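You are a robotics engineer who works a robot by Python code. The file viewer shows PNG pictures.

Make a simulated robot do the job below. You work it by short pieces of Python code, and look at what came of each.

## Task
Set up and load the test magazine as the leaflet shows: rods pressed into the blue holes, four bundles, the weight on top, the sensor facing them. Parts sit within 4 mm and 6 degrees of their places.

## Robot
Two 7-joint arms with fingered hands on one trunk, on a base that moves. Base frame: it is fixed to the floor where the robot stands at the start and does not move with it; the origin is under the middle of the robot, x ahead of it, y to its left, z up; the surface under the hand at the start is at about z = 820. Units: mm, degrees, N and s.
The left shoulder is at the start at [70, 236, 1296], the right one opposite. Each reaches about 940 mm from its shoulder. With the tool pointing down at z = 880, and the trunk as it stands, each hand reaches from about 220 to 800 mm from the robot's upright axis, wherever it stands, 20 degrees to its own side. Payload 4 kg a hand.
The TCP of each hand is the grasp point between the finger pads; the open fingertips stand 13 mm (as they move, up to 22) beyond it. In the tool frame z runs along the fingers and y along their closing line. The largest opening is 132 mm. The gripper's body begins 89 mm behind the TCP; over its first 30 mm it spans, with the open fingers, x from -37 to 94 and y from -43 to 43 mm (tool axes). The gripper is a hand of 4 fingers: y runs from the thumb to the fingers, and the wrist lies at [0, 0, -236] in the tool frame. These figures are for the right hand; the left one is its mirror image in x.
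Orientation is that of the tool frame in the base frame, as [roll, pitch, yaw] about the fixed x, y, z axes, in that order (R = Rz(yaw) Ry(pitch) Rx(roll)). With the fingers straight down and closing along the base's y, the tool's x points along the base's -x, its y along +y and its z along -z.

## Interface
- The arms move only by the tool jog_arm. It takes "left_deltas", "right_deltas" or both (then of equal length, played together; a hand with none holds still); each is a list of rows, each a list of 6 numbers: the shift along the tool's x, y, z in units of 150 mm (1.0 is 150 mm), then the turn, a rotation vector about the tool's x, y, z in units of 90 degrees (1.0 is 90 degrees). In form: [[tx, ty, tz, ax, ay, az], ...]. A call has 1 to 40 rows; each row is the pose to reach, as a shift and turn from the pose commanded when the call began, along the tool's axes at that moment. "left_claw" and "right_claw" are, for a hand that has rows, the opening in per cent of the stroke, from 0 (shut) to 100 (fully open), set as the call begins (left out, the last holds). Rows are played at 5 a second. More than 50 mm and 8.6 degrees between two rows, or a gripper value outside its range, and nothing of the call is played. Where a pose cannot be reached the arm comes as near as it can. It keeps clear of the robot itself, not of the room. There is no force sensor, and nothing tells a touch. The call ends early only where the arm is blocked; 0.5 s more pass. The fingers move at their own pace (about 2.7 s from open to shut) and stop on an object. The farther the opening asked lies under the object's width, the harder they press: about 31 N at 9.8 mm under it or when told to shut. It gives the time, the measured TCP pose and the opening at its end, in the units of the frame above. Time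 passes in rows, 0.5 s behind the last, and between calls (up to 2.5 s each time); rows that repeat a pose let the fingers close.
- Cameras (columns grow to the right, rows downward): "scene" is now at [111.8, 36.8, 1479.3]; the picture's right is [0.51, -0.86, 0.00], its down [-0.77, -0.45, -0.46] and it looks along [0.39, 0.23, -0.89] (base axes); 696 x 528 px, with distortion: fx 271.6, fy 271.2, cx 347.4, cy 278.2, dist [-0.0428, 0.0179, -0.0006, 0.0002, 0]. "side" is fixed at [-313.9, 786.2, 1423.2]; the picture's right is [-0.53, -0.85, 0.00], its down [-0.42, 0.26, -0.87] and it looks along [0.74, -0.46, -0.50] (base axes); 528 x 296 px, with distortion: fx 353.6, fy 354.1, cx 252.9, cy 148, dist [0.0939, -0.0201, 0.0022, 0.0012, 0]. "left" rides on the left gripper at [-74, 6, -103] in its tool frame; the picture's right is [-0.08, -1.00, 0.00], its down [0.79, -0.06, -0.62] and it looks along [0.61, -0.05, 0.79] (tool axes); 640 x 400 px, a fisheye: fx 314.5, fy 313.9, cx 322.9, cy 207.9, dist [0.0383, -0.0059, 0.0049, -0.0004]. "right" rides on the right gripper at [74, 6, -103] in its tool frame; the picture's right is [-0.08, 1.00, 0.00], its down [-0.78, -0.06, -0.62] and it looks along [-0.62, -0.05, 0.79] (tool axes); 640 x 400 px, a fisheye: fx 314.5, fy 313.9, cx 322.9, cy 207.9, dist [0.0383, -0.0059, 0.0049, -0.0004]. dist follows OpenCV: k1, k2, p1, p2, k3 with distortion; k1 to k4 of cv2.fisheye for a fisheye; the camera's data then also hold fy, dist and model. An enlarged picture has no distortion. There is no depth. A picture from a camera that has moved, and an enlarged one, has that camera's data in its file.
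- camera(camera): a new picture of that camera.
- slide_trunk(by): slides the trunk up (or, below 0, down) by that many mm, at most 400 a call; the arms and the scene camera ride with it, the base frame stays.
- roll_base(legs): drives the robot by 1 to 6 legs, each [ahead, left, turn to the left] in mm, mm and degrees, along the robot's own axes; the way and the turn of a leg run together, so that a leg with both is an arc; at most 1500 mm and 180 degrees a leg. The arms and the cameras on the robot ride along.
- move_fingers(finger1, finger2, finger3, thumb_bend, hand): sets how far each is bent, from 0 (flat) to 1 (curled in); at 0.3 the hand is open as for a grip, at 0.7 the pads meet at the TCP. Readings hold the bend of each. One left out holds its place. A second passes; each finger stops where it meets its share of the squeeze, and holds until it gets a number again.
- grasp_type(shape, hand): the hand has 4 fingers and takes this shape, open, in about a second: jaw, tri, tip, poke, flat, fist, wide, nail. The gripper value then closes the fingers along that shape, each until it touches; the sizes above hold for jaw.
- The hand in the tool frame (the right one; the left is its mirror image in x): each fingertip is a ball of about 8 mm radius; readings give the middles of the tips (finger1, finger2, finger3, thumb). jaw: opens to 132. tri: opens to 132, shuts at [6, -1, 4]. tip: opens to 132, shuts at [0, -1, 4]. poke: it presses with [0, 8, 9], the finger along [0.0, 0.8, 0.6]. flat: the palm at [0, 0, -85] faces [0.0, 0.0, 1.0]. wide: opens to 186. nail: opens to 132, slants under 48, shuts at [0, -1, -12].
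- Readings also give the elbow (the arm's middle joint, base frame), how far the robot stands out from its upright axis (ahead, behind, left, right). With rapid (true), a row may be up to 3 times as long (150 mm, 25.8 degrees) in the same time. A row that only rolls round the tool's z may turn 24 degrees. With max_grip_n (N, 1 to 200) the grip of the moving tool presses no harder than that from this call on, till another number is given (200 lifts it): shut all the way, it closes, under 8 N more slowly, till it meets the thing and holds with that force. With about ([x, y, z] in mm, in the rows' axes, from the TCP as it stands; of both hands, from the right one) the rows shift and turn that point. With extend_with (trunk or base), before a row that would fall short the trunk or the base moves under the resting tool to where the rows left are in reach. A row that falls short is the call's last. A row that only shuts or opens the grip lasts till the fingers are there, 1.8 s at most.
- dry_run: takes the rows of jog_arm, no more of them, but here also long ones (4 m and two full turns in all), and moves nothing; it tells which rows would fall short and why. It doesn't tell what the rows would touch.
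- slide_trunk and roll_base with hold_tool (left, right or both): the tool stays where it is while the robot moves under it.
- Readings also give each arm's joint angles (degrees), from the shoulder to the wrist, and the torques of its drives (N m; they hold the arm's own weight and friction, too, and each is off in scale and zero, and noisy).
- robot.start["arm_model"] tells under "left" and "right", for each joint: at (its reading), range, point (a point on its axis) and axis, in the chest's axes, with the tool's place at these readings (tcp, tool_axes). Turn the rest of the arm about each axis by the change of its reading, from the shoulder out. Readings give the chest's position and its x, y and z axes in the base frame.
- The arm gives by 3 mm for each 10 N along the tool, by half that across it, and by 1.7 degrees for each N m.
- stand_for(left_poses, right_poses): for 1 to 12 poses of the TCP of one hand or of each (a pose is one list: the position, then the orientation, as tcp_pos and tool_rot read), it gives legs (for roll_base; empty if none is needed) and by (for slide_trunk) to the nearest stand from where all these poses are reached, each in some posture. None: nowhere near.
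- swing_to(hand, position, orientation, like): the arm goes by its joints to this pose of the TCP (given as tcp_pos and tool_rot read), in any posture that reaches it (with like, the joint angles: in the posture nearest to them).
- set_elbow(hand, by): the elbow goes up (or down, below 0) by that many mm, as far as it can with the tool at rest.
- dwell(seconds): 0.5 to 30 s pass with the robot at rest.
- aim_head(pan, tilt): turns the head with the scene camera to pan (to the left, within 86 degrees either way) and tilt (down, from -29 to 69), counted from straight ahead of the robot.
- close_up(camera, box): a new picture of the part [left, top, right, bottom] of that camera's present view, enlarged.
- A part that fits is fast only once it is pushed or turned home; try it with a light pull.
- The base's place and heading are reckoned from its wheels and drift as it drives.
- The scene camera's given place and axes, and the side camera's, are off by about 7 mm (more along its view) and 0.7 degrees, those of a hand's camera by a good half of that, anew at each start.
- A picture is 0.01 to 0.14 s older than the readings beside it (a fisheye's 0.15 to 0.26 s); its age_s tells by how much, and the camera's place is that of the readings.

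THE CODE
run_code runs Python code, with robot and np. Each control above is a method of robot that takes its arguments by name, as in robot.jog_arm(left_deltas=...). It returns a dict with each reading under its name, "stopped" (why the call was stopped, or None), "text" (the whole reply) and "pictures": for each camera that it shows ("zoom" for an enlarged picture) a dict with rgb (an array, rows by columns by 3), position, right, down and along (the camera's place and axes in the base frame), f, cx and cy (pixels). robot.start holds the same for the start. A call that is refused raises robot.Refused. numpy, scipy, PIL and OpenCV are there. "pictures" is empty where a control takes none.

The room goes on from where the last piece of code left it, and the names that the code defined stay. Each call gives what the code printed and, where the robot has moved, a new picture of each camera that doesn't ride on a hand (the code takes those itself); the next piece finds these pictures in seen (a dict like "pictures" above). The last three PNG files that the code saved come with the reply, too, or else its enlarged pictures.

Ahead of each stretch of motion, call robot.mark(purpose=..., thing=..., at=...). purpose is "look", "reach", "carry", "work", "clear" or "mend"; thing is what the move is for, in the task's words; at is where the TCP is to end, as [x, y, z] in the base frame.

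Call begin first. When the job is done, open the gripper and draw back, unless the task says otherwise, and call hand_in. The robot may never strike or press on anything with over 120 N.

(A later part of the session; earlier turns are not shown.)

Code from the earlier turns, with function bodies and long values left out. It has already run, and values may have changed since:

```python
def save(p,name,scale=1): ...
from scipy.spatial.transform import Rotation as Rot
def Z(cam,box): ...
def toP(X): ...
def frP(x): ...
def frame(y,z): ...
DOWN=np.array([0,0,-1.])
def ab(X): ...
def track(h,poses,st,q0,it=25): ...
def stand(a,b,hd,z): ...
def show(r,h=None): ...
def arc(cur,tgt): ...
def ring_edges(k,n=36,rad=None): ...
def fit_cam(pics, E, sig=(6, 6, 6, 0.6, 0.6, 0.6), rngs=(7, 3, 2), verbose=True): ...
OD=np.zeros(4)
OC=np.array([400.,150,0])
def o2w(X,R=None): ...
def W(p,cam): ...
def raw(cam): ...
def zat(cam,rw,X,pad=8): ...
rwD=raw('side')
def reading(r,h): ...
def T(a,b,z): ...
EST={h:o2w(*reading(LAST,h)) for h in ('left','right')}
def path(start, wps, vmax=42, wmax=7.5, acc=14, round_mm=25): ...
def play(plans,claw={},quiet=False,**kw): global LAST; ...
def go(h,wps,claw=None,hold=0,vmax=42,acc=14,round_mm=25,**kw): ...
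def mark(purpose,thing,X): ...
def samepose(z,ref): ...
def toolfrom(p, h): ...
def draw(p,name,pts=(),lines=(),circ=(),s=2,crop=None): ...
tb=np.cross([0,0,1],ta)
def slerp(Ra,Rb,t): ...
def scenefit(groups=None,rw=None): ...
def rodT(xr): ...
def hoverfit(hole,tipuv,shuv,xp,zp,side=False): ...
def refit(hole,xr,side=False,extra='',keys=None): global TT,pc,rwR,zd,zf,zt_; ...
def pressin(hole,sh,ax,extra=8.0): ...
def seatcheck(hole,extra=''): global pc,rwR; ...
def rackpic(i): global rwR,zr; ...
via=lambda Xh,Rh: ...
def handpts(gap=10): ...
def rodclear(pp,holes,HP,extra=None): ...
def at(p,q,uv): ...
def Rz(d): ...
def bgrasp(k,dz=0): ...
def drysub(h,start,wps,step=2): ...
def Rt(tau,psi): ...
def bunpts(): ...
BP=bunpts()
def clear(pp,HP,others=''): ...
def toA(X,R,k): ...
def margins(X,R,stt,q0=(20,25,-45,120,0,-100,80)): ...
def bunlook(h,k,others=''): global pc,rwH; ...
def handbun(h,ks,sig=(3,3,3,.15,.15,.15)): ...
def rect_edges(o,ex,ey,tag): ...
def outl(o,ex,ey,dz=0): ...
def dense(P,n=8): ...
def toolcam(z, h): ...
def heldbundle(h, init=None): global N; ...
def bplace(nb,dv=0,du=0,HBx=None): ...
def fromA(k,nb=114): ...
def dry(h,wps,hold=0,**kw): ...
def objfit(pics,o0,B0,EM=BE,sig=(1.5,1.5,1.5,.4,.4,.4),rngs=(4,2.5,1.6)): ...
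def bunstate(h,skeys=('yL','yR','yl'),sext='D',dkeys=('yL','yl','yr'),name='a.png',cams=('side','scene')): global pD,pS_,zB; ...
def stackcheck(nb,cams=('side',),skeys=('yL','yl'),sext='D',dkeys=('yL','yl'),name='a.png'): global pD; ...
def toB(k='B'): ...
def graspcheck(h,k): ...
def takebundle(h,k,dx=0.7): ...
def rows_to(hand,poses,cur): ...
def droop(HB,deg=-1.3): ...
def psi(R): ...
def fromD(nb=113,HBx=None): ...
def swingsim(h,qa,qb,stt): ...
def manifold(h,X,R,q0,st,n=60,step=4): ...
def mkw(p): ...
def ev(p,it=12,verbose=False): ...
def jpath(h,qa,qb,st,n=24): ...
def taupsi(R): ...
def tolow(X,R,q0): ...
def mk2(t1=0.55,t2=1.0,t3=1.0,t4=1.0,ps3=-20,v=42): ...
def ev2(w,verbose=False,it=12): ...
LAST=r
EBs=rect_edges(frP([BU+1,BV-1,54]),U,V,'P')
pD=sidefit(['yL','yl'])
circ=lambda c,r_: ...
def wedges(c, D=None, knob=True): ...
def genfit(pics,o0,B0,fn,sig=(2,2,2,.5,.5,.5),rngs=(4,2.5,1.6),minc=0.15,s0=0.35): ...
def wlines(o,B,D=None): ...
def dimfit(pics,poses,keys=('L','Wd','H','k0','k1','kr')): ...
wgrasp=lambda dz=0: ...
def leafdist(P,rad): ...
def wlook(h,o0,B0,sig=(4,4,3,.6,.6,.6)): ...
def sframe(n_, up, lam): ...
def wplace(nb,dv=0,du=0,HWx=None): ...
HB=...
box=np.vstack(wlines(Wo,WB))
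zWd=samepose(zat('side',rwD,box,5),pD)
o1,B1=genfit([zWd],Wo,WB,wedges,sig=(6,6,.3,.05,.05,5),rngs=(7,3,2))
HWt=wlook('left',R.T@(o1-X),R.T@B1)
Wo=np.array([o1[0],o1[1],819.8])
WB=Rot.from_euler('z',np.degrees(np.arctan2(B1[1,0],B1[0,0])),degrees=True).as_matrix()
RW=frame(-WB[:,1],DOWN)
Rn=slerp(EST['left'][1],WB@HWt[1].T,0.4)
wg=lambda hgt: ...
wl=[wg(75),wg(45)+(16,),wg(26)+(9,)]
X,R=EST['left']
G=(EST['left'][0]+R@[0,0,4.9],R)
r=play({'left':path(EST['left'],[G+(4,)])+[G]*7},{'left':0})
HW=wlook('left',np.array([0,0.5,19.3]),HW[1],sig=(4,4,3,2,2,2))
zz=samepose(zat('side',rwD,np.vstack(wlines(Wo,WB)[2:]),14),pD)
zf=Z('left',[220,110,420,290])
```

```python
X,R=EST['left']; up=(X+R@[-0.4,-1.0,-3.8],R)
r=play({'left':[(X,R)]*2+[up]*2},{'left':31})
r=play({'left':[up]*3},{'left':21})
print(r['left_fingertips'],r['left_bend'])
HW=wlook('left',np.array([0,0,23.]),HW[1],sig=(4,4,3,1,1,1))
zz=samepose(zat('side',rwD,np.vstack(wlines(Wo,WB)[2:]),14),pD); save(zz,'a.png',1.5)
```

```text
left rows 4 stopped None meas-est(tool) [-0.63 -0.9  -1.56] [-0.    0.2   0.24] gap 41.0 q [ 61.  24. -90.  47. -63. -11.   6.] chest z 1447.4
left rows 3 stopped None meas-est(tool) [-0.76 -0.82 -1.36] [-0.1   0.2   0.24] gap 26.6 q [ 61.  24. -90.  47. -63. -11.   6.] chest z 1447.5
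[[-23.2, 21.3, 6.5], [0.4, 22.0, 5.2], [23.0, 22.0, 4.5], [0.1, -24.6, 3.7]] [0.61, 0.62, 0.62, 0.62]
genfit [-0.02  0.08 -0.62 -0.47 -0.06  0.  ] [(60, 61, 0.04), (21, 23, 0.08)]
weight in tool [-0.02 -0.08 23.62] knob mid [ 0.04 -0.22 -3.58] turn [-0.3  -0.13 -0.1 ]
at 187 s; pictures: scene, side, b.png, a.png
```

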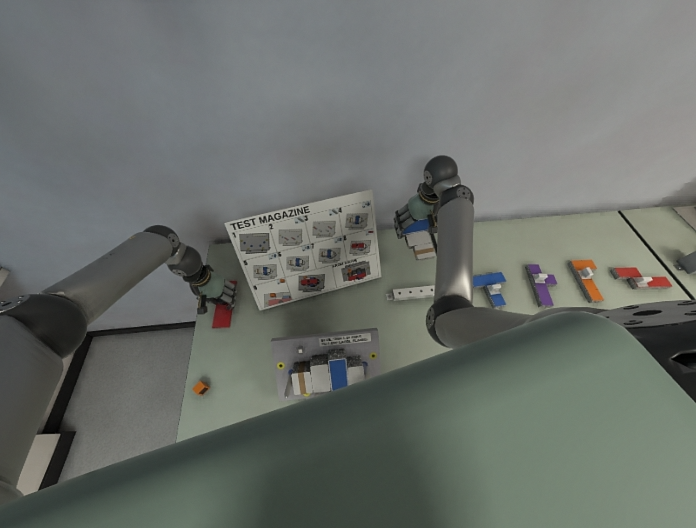

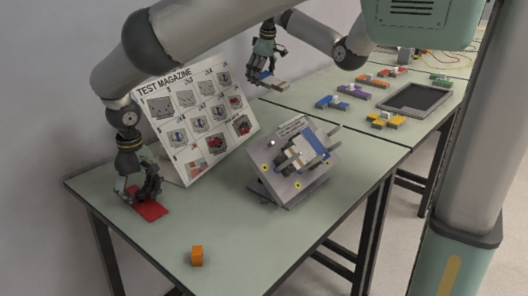

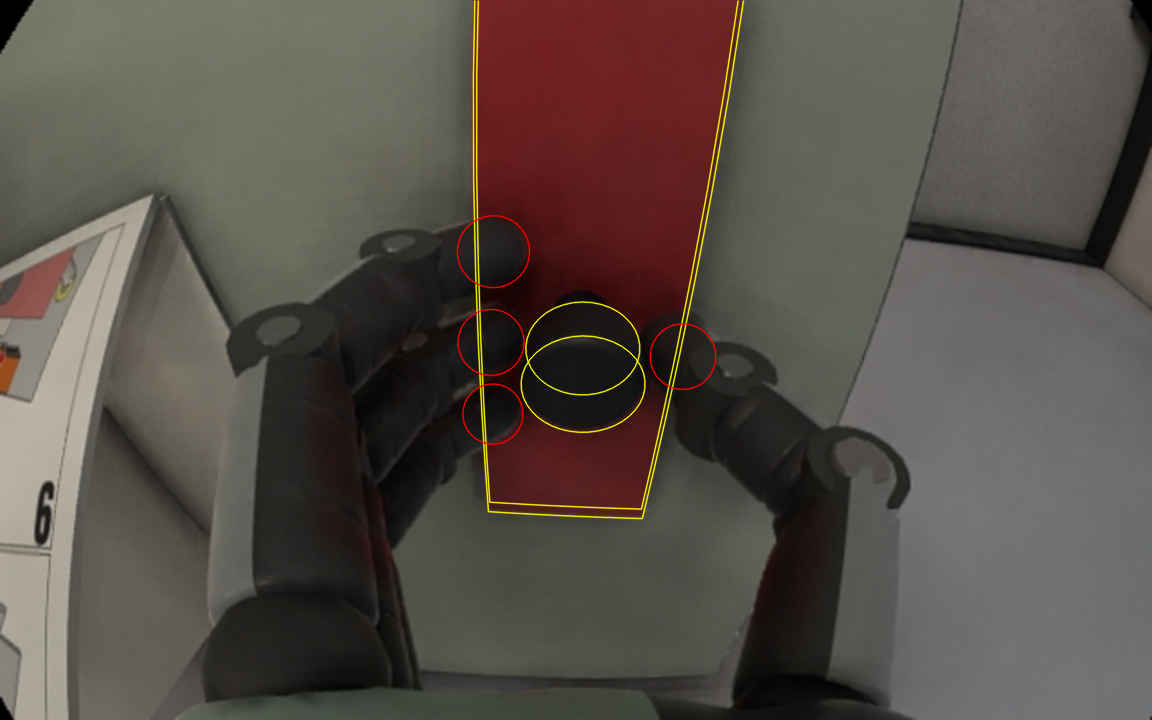

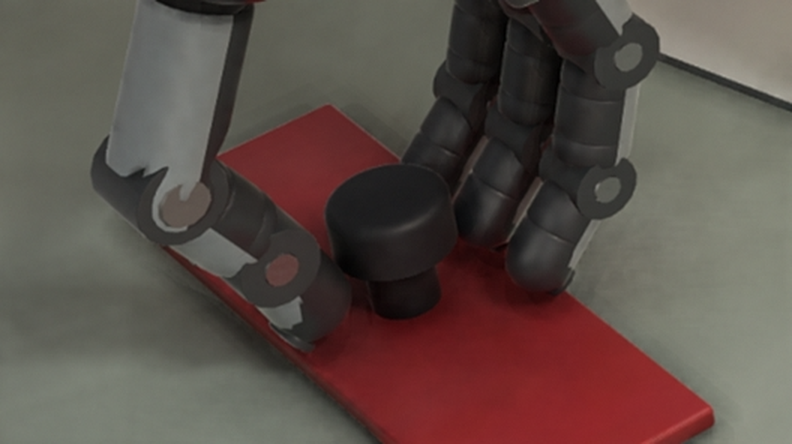

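```python
X,R=EST['left']; dn=(X+R@[0,1.5,3.0],R)
r=play({'left':[dn]*2})
r=play({'left':[dn]*2+[(dn[0]-R@[0,0.7,0],R)]*3},{'left':0})
print(r['left_fingertips'],r['left_bend'])
HW=wlook('left',np.array([0,0,20.5]),HW[1],sig=(4,4,3,2,2,2))
zz=samepose(zat('side',rwD,np.vstack(wlines(Wo,WB)[2:]),14),pD); save(zz,'a.png',1.5)
```

```text
left rows 2 stopped None meas-est(tool) [-0.01 -0.79 -1.46] [-0.1   0.1   0.14] gap 28.2 q [ 61.  24. -90.  47. -63. -11.   6.] chest z 1447.4
left rows 5 stopped None meas-est(tool) [-0.47 -2.37 -1.96] [-0.1   0.2   0.24] gap 13.5 q [ 61.  24. -90.  47. -63. -11.   6.] chest z 1447.5
[[-23.0, -9.0, -1.8], [-0.5, 17.4, 5.7], [22.8, -5.9, -2.8], [-0.1, -15.9, -0.3]] [0.78, 0.64, 0.77, 0.64]
genfit [ 0.15 -0.39  0.45  1.1  -0.05  0.01] [(46, 47, 0.04), (11, 14, 0.08)]
weight in tool [ 0.16  0.39 20.05] knob mid [ 0.2   0.77 -7.15] turn [ 0.8  -0.08 -0.11]
at 190 s; pictures: scene, side, b.png, a.png
```

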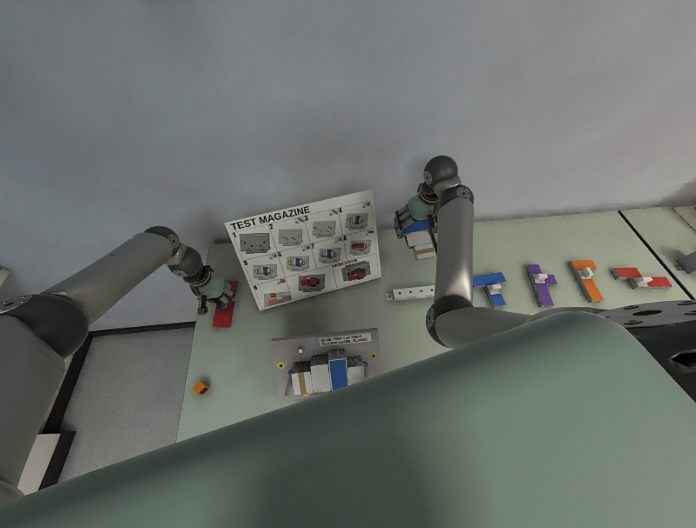

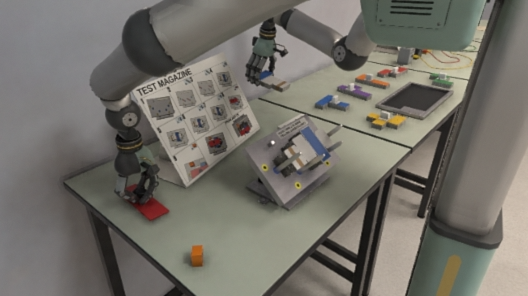

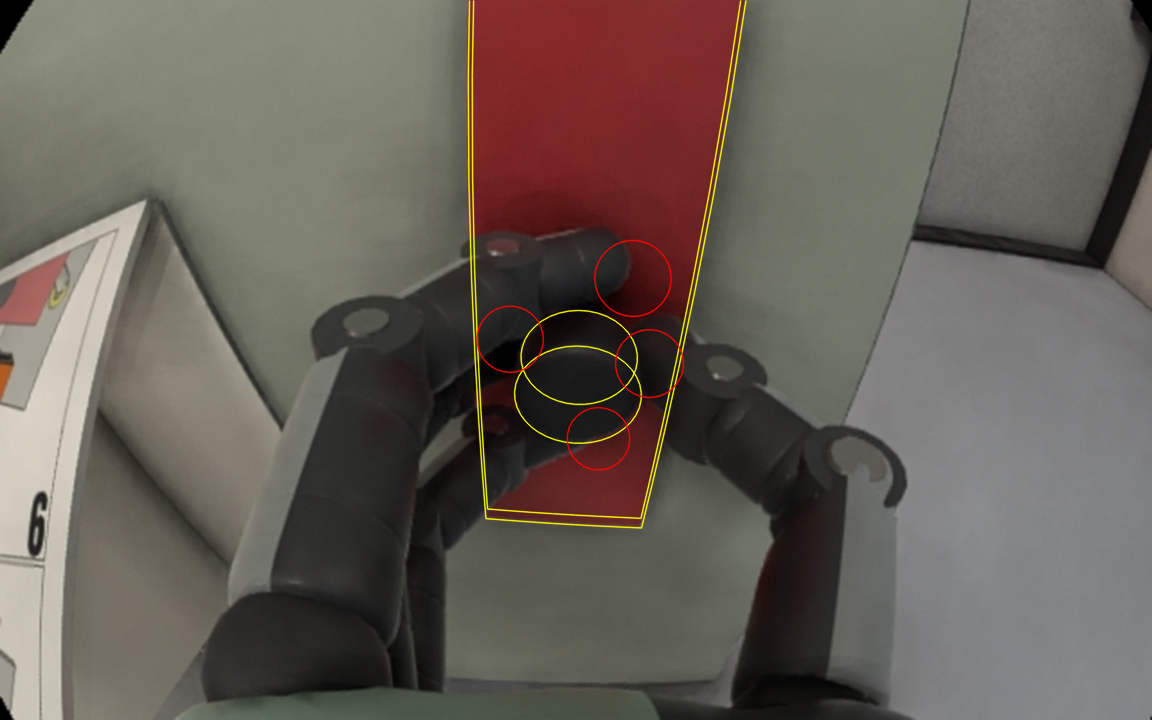

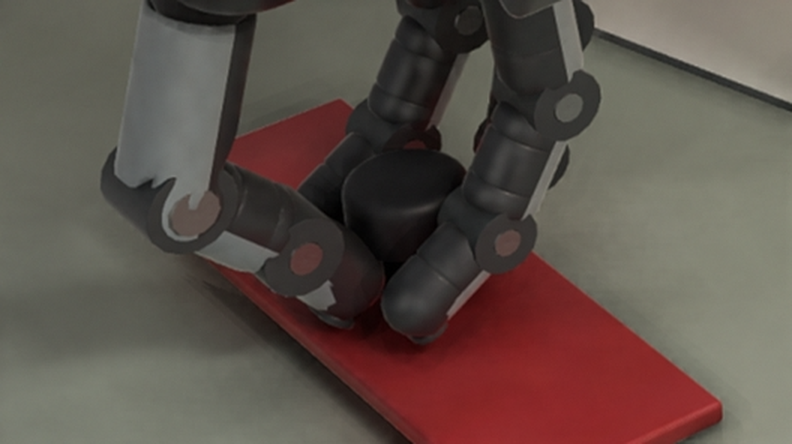

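```python
X,R=EST['left']
mark('carry','weight',wplace(72,HWx=HW)[0])
r=go('left',[(X+[0,0,18],R,5)],hold=1)
print(r['left_fingertips'],r['left_bend'],r['left_joint torques'])
HW=wlook('left',*HW,sig=(4,4,3,3,3,3))
X,R=o2w(*reading(r,'left')); o_=X+R@HW[0]; B_=R@HW[1]; print('underside',o_)
zz=samepose(zat('side',rwD,np.vstack(wlines(o_,B_)),6),pD); o2,B2=genfit([zz],o_,B_,wedges,sig=(2,2,3,2,2,2)); print(o2); draw(zz,'a.png',lines=wlines(o2,B2),s=1.5)
```

```text
left rows 5 stopped None meas-est(tool) [-0.95 -0.43 -0.26] [-0.    0.2   0.24] gap 9.2 q [ 62.  26. -89.  51. -65. -12.   8.] chest z 1446.2
[[-22.7, -11.5, -2.1], [0.3, 19.3, 6.8], [23.1, -9.1, -2.1], [-0.3, -13.8, 0.8]] [0.79, 0.63, 0.78, 0.65] [24.21, 1.6, 6.55, 0.65, -0.13, 0.2, 0.04]
genfit [ 0.37 -3.21  0.32  4.05  0.04 -0.12] [(43, 44, 0.04), (7, 7, 0.08)]
weight in tool [ 0.53  3.6  19.77] knob mid [ 0.59  5.9  -7.33] turn [ 4.85 -0.12  0.02]
underside [478.53 644.97 838.43]
genfit [ 0.07 -0.43  0.13  0.64 -0.03  0.2 ] [(44, 45, 0.04)]
[478.7  644.57 838.52]
at 191 s; pictures: scene, side, b.png, a.png
```

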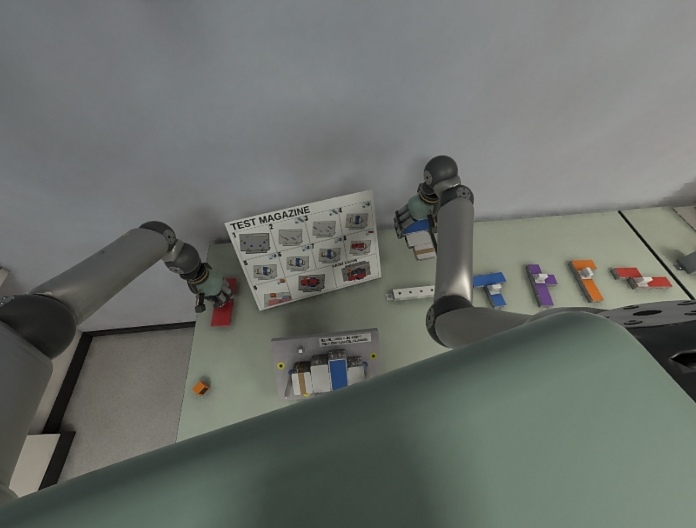

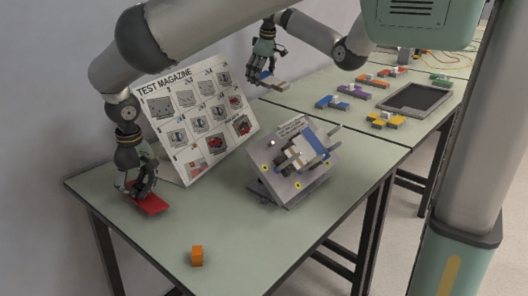

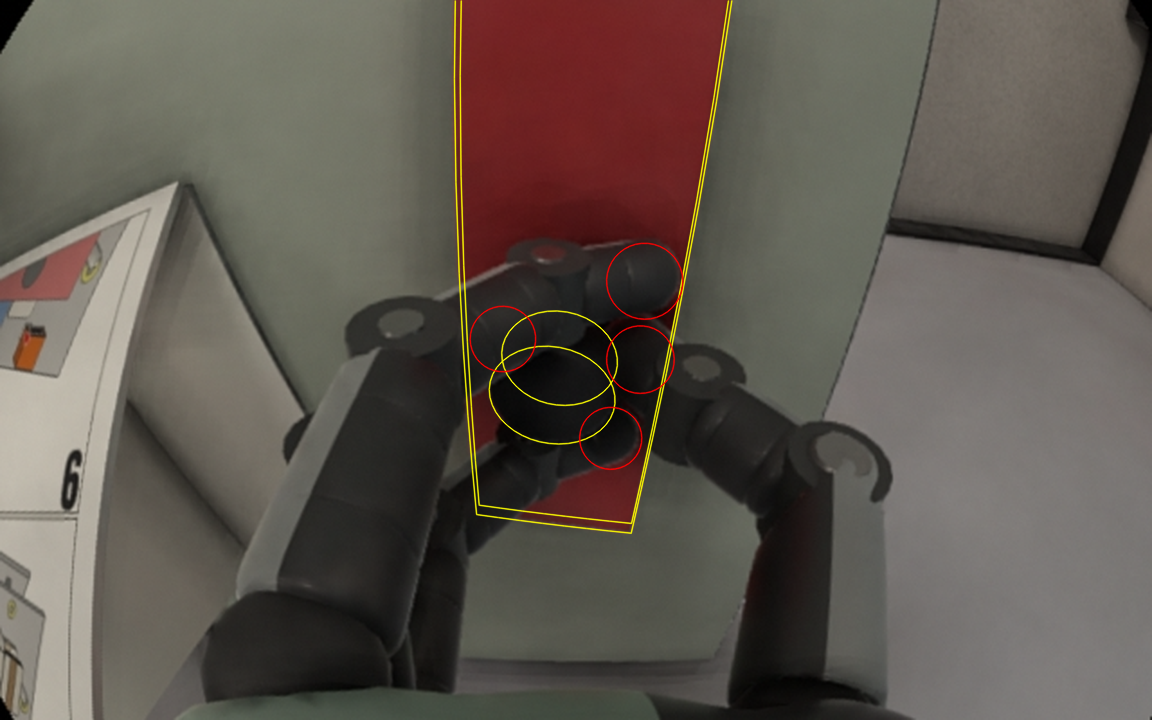

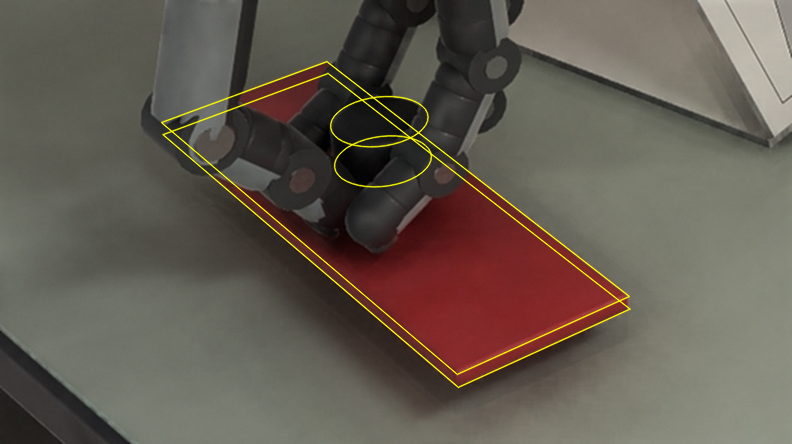

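```python
X,R=EST['left']; mark('carry','bundle',bplace(54)[0])
r=go('left',[(X+[0,0,62]+3*tb,R,16)])
HW=wlook('left',*HW,sig=(4,4,3,3,3,3)); print(r['left_fingertips'])
ok=abs(HW[0][2]-19.8)<3 and abs(HW[0][1]-3.6)<4
if ok:
    st3=stand(-135,135,12,1445); cur=np.array(LAST['robot x, y, heading']); leg=arc(cur,st3); print(leg)
    before={h:o2w(*reading(LAST,h)) for h in EST}
    r=robot.roll_base(legs=[leg]); LAST=r; show(r)
    HW=wlook('left',*HW,sig=(4,4,3,3,3,3)); HB=heldbundle('right',HB); print(r['left_fingertips'])
    rwS=raw('scene'); gs=[sum([ring_edges(k) for k in ('yL','yR','yl','yr')],[]),EBs]
    zs=[W(zat('scene',rwS,[e[0] for e in g],14),'scene') for g in gs]
    d=fit_cam(zs,sum(gs,[]),sig=(8,8,2,.1,.1,.5),rngs=(9,4,2))
```

```text
left rows 5 stopped None meas-est(tool) [-2.06 -1.97 -1.06] [-0.    0.2   0.24] gap 9.2 q [ 67.  31. -88.  63. -72. -13.  14.] chest z 1445.9
genfit [ 0.09  0.07 -0.14  0.04 -0.03 -0.02] [(42, 43, 0.03), (9, 9, 0.09)]
weight in tool [ 0.62  3.52 19.91] knob mid [ 0.67  5.84 -7.19] turn [ 4.89 -0.09  0.03]
[[-22.7, -11.5, -2.1], [0.3, 19.3, 6.8], [23.1, -9.1, -2.1], [-0.1, -13.8, 0.8]]
[-238.67144013217955, 65.44224179420503, 0.40000000000000213]
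stopped: None clock 194.9
left [234.6, 596.4, 921.8] [179.9, -0.2, 13.4] gap 5.8 q [67.2, 31.2, -87.7, 62.5, -71.9, -12.7, 14.4]
right [538.1, 17.8, 976.8] [-179.2, 8.9, -159.4] gap 93.1 q [23.4, 3.6, 26.8, 84.0, -33.8, -99.1, -76.3]
base [-173.0, 95.9, 27.9] chest [-169.3, 95.4, 1446.3]
genfit [ 0.2  -0.18 -0.66 -0.87  0.1  -0.06] [(37, 38, 0.04), (8, 9, 0.09)]
weight in tool [ 0.82  3.64 20.58] knob mid [ 0.92  5.55 -6.55] turn [ 4.01 -0.2   0.09]
fit [ 0.74  0.3   0.43  0.23 -0.4   0.01] med 0.01 {'T': 44}
held [ 0.98 -1.84 -2.6 ] turn [ 0.37 -0.99 -1.29]
[[-23.0, -14.7, -2.8], [-0.1, 17.9, 5.5], [22.4, -11.5, -2.0], [0.3, -14.1, 2.5]]
fit [ 3.69  0.65 -0.01 -0.01  0.04  0.3 ] med 0.05 {'P': 88, 'yL': 36, 'yR': 72, 'yl': 72, 'yr': 72}
at 195 s; pictures: scene, side, b.png
```

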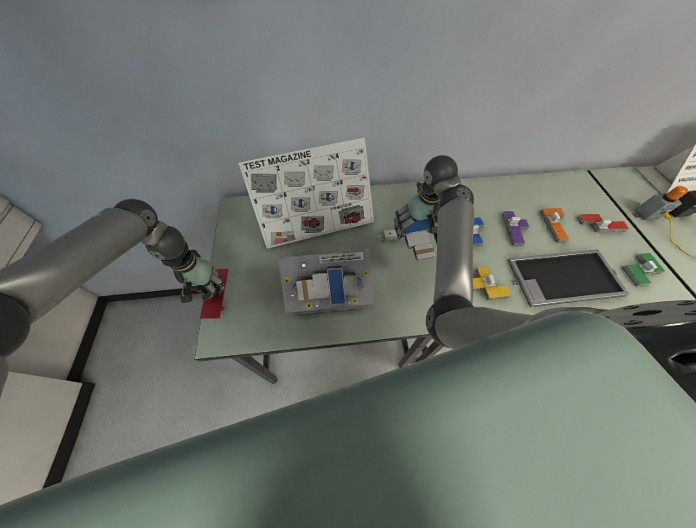

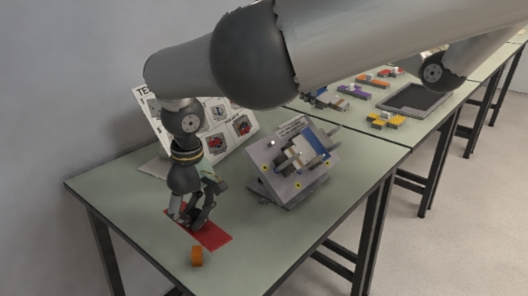

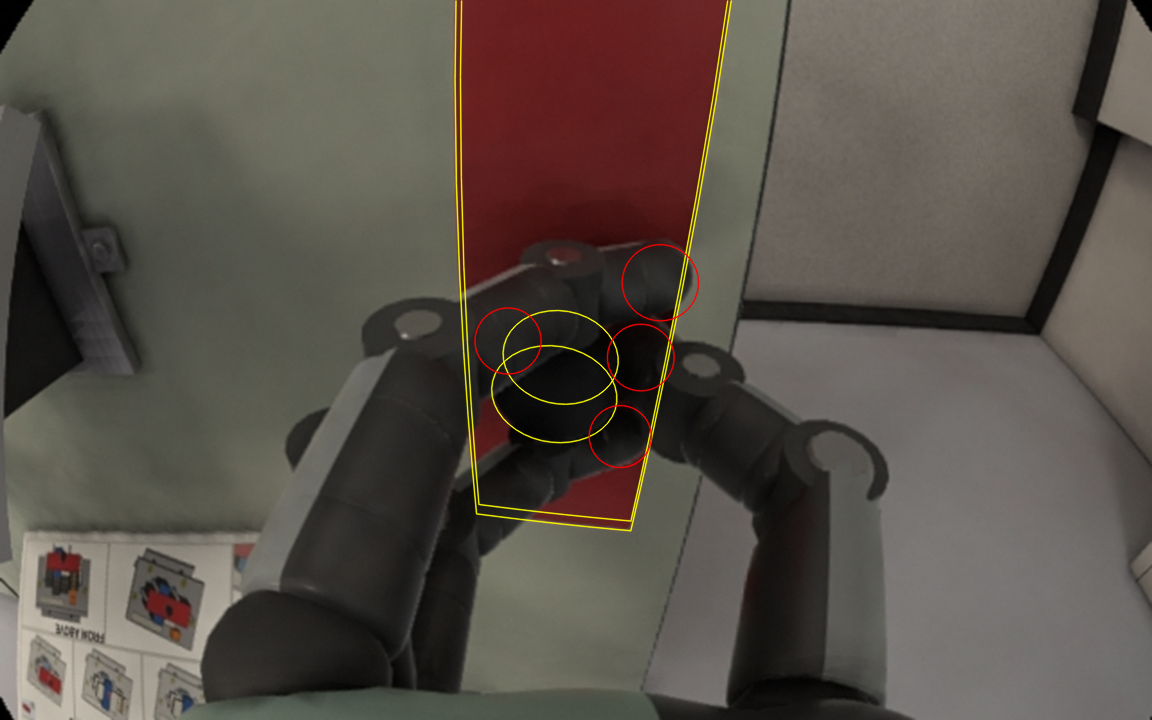

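```python
cp=zs[0]['position']; dy=d[5]-0.01
OD[:]=OD+np.r_[d[:2]+[1.6,0.6]+np.radians(dy)*np.array([-(OC[1]-cp[1]),OC[0]-cp[0]]),0,dy]; print(OD)
rwS,pS=scenefit(gs)
for h in EST:
    a=o2w(*reading(LAST,h)); b=toolfrom(W(raw(h),h),h); EST[h]=((a[0]+b[0])/2,slerp(a[1],b[1],0.5)); print(h,np.round(ab(EST[h][0])),EST[h][0][2],a[0]-b[0])
stc=tuple(LAST['robot x, y, heading'])+(LAST['chest position'][2],)
def showpath(h,w,HPs,start=None,q0=None,**kw):
    pp=path(start or EST[h],w,**kw); tr=track(h,pp,stc,np.array(LAST[h+'_joint angles']) if q0 is None else q0,12); cs=[clear(pp,H_) for H_ in HPs]
    for i,((X,R),t) in enumerate(zip(pp,tr)): print(np.round(toP(X)),np.round(t[0]),round(t[1],1),round(t[2]),round(t[3]),[c[i] for c in cs],round(min(leafdist(X+H_[:,:3]@R.T,H_[:,3]) for H_ in HPs)))
    return pp,tr
wC=[(T(470,-120,1020),Rt(0.45,70)),(frP([225,130,120]),Rt(0.62,36)),(frP([145,104,143]),Rt(0.8,12)),(frP([65,64,145]),Rt(0.94,2)),bplace(119,3.5,0.8),bplace(113,3,0.8)+(10,)]
pp,tr=showpath('right',wC,[handpts(93),BP]); print(dry('right',wC))
```

```text
[4.4  1.92 0.   0.3 ]
fit [-1.72 -0.59  0.06 -0.01  0.03 -0.  ] med 0.04 {'P': 88, 'yL': 36, 'yR': 72, 'yl': 72, 'yr': 72}
left [397. 504.] 920.9413712225523 [0.54 1.68 1.72]
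right [ 525. -135.] 976.0267109594822 [ 2.42 -0.36  1.55]
[279. 180. -44.] [ 23.   4.  26.  84. -31. -98. -76.] 0.0 17 73 [(168, 86, 142), (174, 113, 126)] 173
[276. 178. -31.] [ 21.   2.  26.  89. -28. -99. -75.] 0.0 16 66 [(165, 82, 151), (163, 107, 131)] 184
[272. 174. -13.] [ 17.   0.  26.  96. -24. -99. -73.] 0.0 16 57 [(163, 78, 163), (147, 98, 137)] 202
[268. 170.   6.] [ 14.  -1.  24. 103. -18. -99. -71.] 0.0 16 51 [(162, 77, 174), (131, 88, 145)] 222
[262. 165.  26.] [  10.   -2.   22.  109.  -10. -100.  -68.] 0.0 15 49 [(160, 78, 183), (115, 81, 153)] 243
[254. 157.  47.] [   6.   -1.   18.  114.   -2. -100.  -66.] 0.0 15 51 [(155, 81, 192), (98, 77, 163)] 265
[246. 149.  68.] [   2.    1.   14.  120.    7. -101.  -62.] 0.0 14 57 [(149, 87, 200), (83, 80, 173)] 288
[237. 142.  89.] [  -1.    3.    9.  125.   14. -102.  -56.] 0.0 13 66 [(147, 95, 208), (70, 89, 184)] 309
[229. 134. 110.] [  -5.    7.    4.  130.   19. -102.  -48.] 0.0 13 78 [(143, 108, 217), (62, 101, 196)] 330
[213. 126. 123.] [  -8.   11.   -1.  133.   22. -101.  -37.] 0.0 11 90 [(135, 114, 219), (50, 109, 203)] 344
[190. 119. 130.] [-10.  17.  -8. 136.  23. -98. -23.] 0.0 8 105 [(125, 115, 217), (33, 112, 206)] 352
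[167. 111. 137.] [-10.  24. -16. 137.  23. -96.  -4.] 0.0 7 125 [(100, 119, 214), (30, 117, 210)] 360
[140. 101. 142.] [ -7.  33. -27. 138.  19. -94.  20.] 0.0 6 121 [(70, 124, 210), (34, 122, 209)] 365
[104.  84. 144.] [  4.  42. -43. 138.   9. -93.  50.] 0.0 6 115 [(39, 126, 197), (27, 124, 198)] 368
[ 68.  66. 144.] [ 17.  44. -60. 136.  -3. -95.  78.] 0.0 8 111 [(34, 127, 183), (25, 125, 186)] 367
[ 38.  51. 139.] [ 26.  41. -71. 132. -11. -96.  95.] 0.0 12 109 [(21, 124, 168), (18, 122, 172)] 362
[ 19.  42. 135.] [ 31.  38. -77. 130. -14. -97. 103.] 0.0 14 111 [(25, 121, 158), (12, 118, 162)] 358
[ 15.  39. 128.] [ 32.  38. -78. 128. -14. -96. 105.] 0.0 16 116 [(25, 114, 151), (7, 111, 155)] 353
18 every row is in reach
True
at 195 s; pictures: scene, side, 780_zoom.png, 781_zoom.png
```

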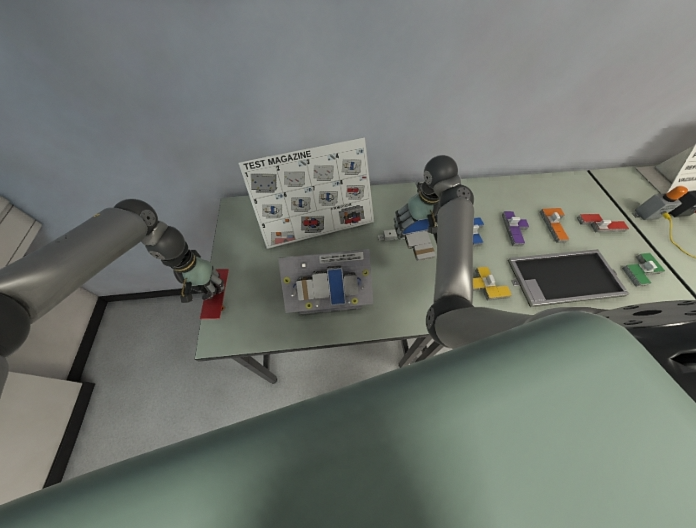

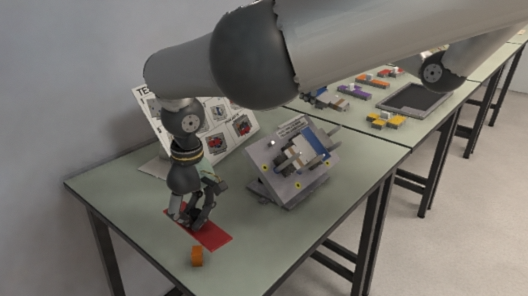

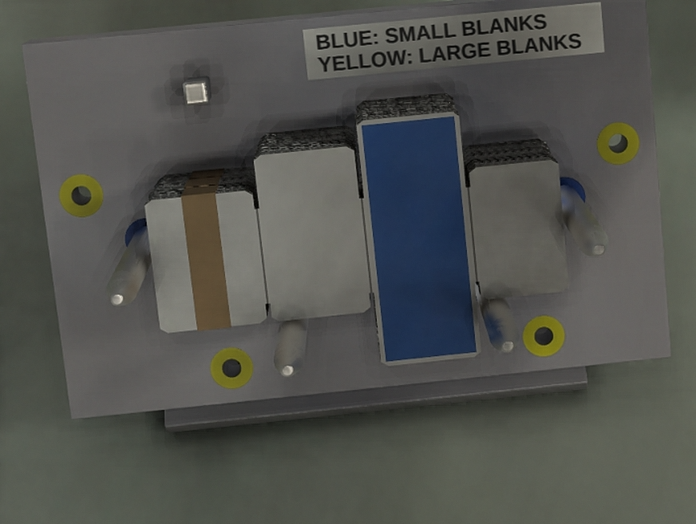

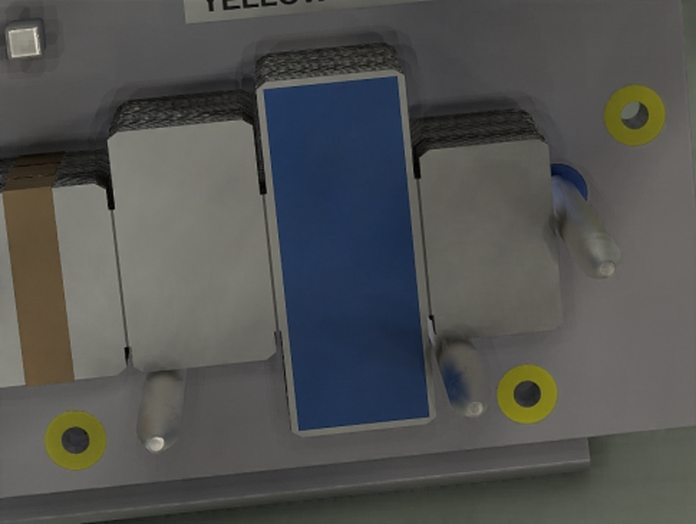

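```python
mark('carry','bundle',bplace(54)[0])
r=go('right',wC,hold=2)
HB=heldbundle('right',HB)
Xn,Rn=bunstate('right',skeys=('yL','yR','yl'),sext='',dkeys=('yL','yl'))
HW=wlook('left',*HW,sig=(4,4,3,3,3,3)); print(r['left_fingertips'])
```

```text
right rows 20 stopped None meas-est(tool) [-1.99  0.12 -0.19] [ 0.23  0.1  -0.08] gap 92.6 q [ 18.  32. -59. 129. -44. -99. 118.] chest z 1446.7
fit [-1.79  0.52 -0.85  0.12  0.71  0.36] med 0.02 {'T': 44}
held [ 1.44 -1.71 -2.61] turn [ 0.26 -1.7  -1.64]
fit [ 0.4  -0.2  -0.1   0.02 -0.02 -0.  ] med 0.02 {'yL': 36, 'yl': 36}
fit [-1.16 -0.18  0.22 -0.04  0.06 -0.  ] med 0.05 {'yL': 36, 'yR': 36, 'yl': 6}
objfit [-2.22 -1.6  -0.25  0.09  0.07  0.27] [(64, 66), (19, 20)]
bundle bottom (du,dv,n) [  3.07   0.65 114.15] turn uvn [-0.21 -0.41  0.58]
tool-est [-2.74 -2.44 -1.17] [ 0.33  0.29 -0.22]
genfit [-0.14  0.16 -0.57 -3.12 -0.24 -0.08] [(37, 37, 0.03), (6, 8, 0.13)]
weight in tool [ 0.68  3.44 21.14] knob mid [ 0.66  3.87 -6.06] turn [0.89 0.03 0.16]
[[-23.3, -15.4, -2.5], [-0.2, 16.4, 5.9], [23.5, -12.6, -2.2], [-0.1, -15.0, 2.5]]
at 200 s; pictures: scene, side, a.png, b.png
```

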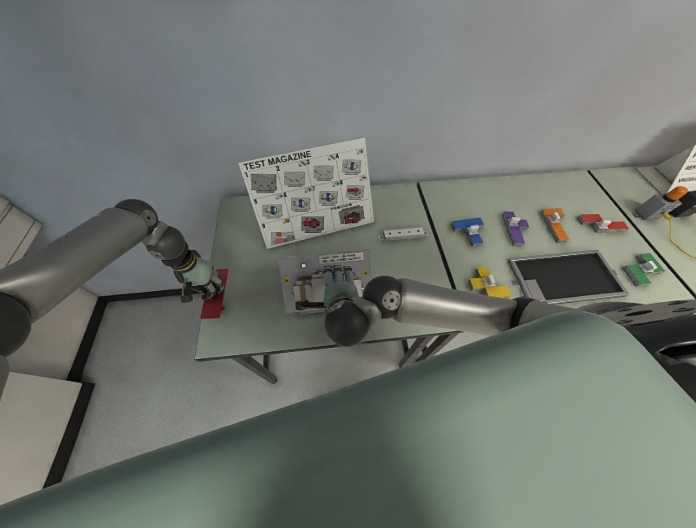

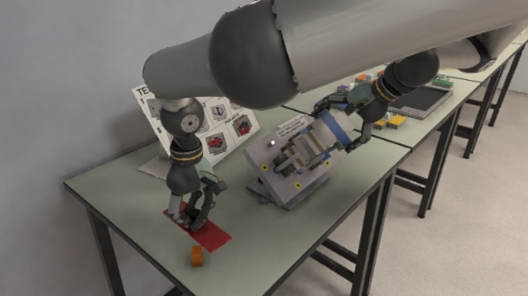

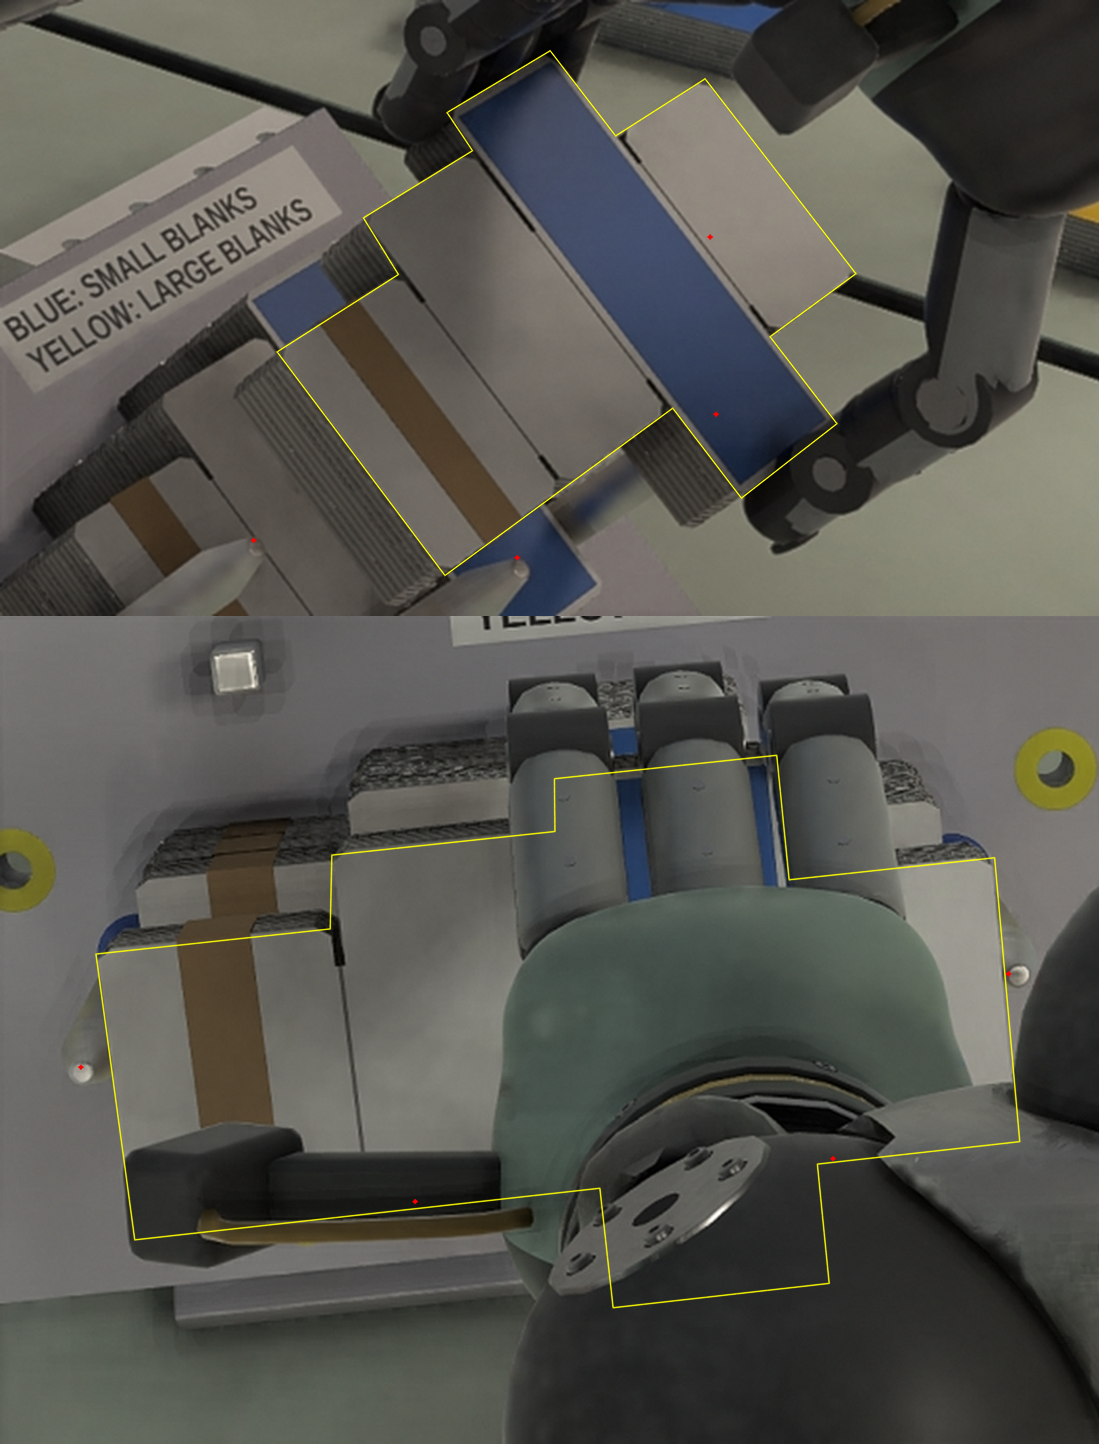

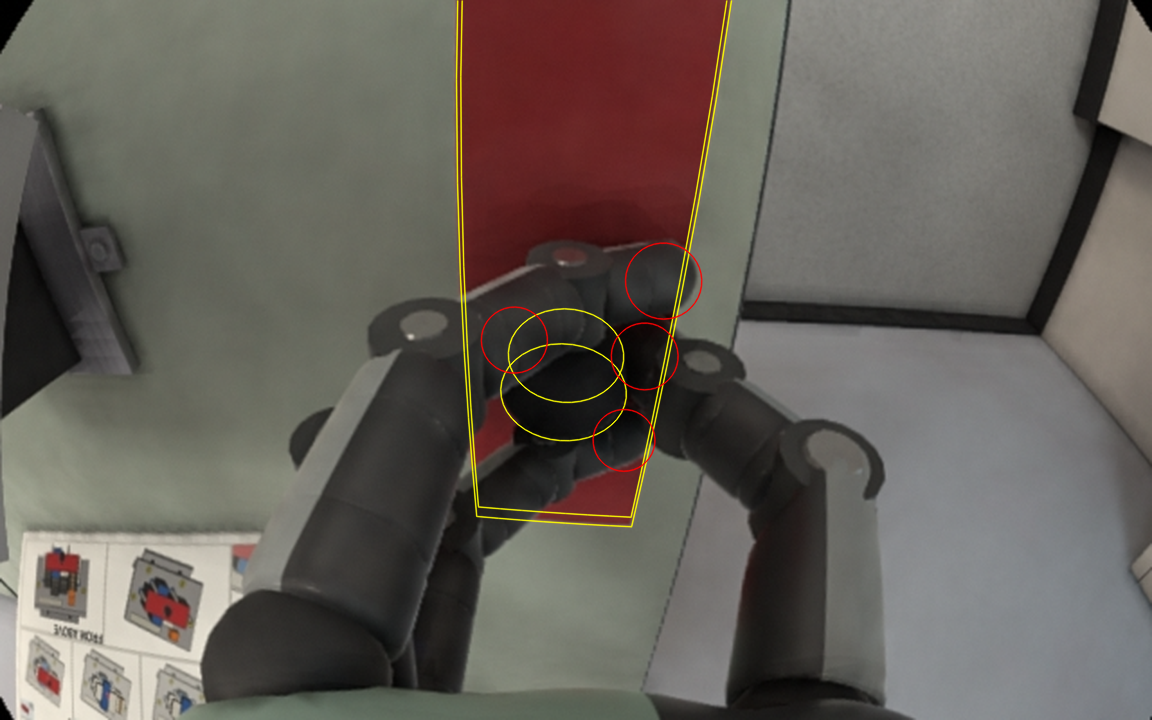

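```python
EST['right']=(Xn,Rn)
w=[bplace(108,0.9,0.7)+(5,),bplace(84,0.6,0.6)+(8,),bplace(58,0,0.5)+(13,)]
if dry('right',w):
    r=go('right',w,hold=1)
    HB=heldbundle('right',HB)
    Xn,Rn=bunstate('right',skeys=('yL','yR'),sext='',dkeys=('yL','yl'))
    HW=wlook('left',*HW,sig=(4,4,3,3,3,3)); print(r['left_fingertips'])
```

```text
7 every row is in reach
right rows 8 stopped None meas-est(tool) [2.81 3.26 1.72] [-0.41 -0.47  0.33] gap 92.6 q [ 33.  34. -73. 118. -47. -90. 134.] chest z 1446.7
fit [-0.27  0.01 -0.13 -0.03  0.11  0.03] med 0.02 {'T': 43}
held [ 1.51 -1.73 -2.62] turn [ 0.28 -1.81 -1.67]
fit [ 0.31 -0.13  0.04  0.03 -0.02 -0.01] med 0.02 {'yL': 36, 'yl': 36}
fit [-0.72 -0.34  0.13 -0.03  0.08  0.01] med 0.03 {'yL': 36}
objfit [-1.98 -1.02 -0.7   0.11  0.05  0.15] [(62, 64), (17, 21)]
bundle bottom (du,dv,n) [-1.59  1.26 56.93] turn uvn [ 0.26 -0.4  -0.29]
tool-est [2.   1.22 1.12] [-0.3  -0.28  0.31]
genfit [ 0.   -0.01 -0.01  0.05  0.   -0.  ] [(37, 37, 0.03), (6, 6, 0.08)]
weight in tool [ 0.68  3.46 21.15] knob mid [ 0.67  3.9  -6.05] turn [0.94 0.03 0.17]
[[-23.3, -15.4, -2.5], [-0.2, 16.4, 5.9], [23.5, -12.6, -2.2], [-0.1, -15.0, 2.5]]
at 202 s; pictures: scene, side, a.png, b.png
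```

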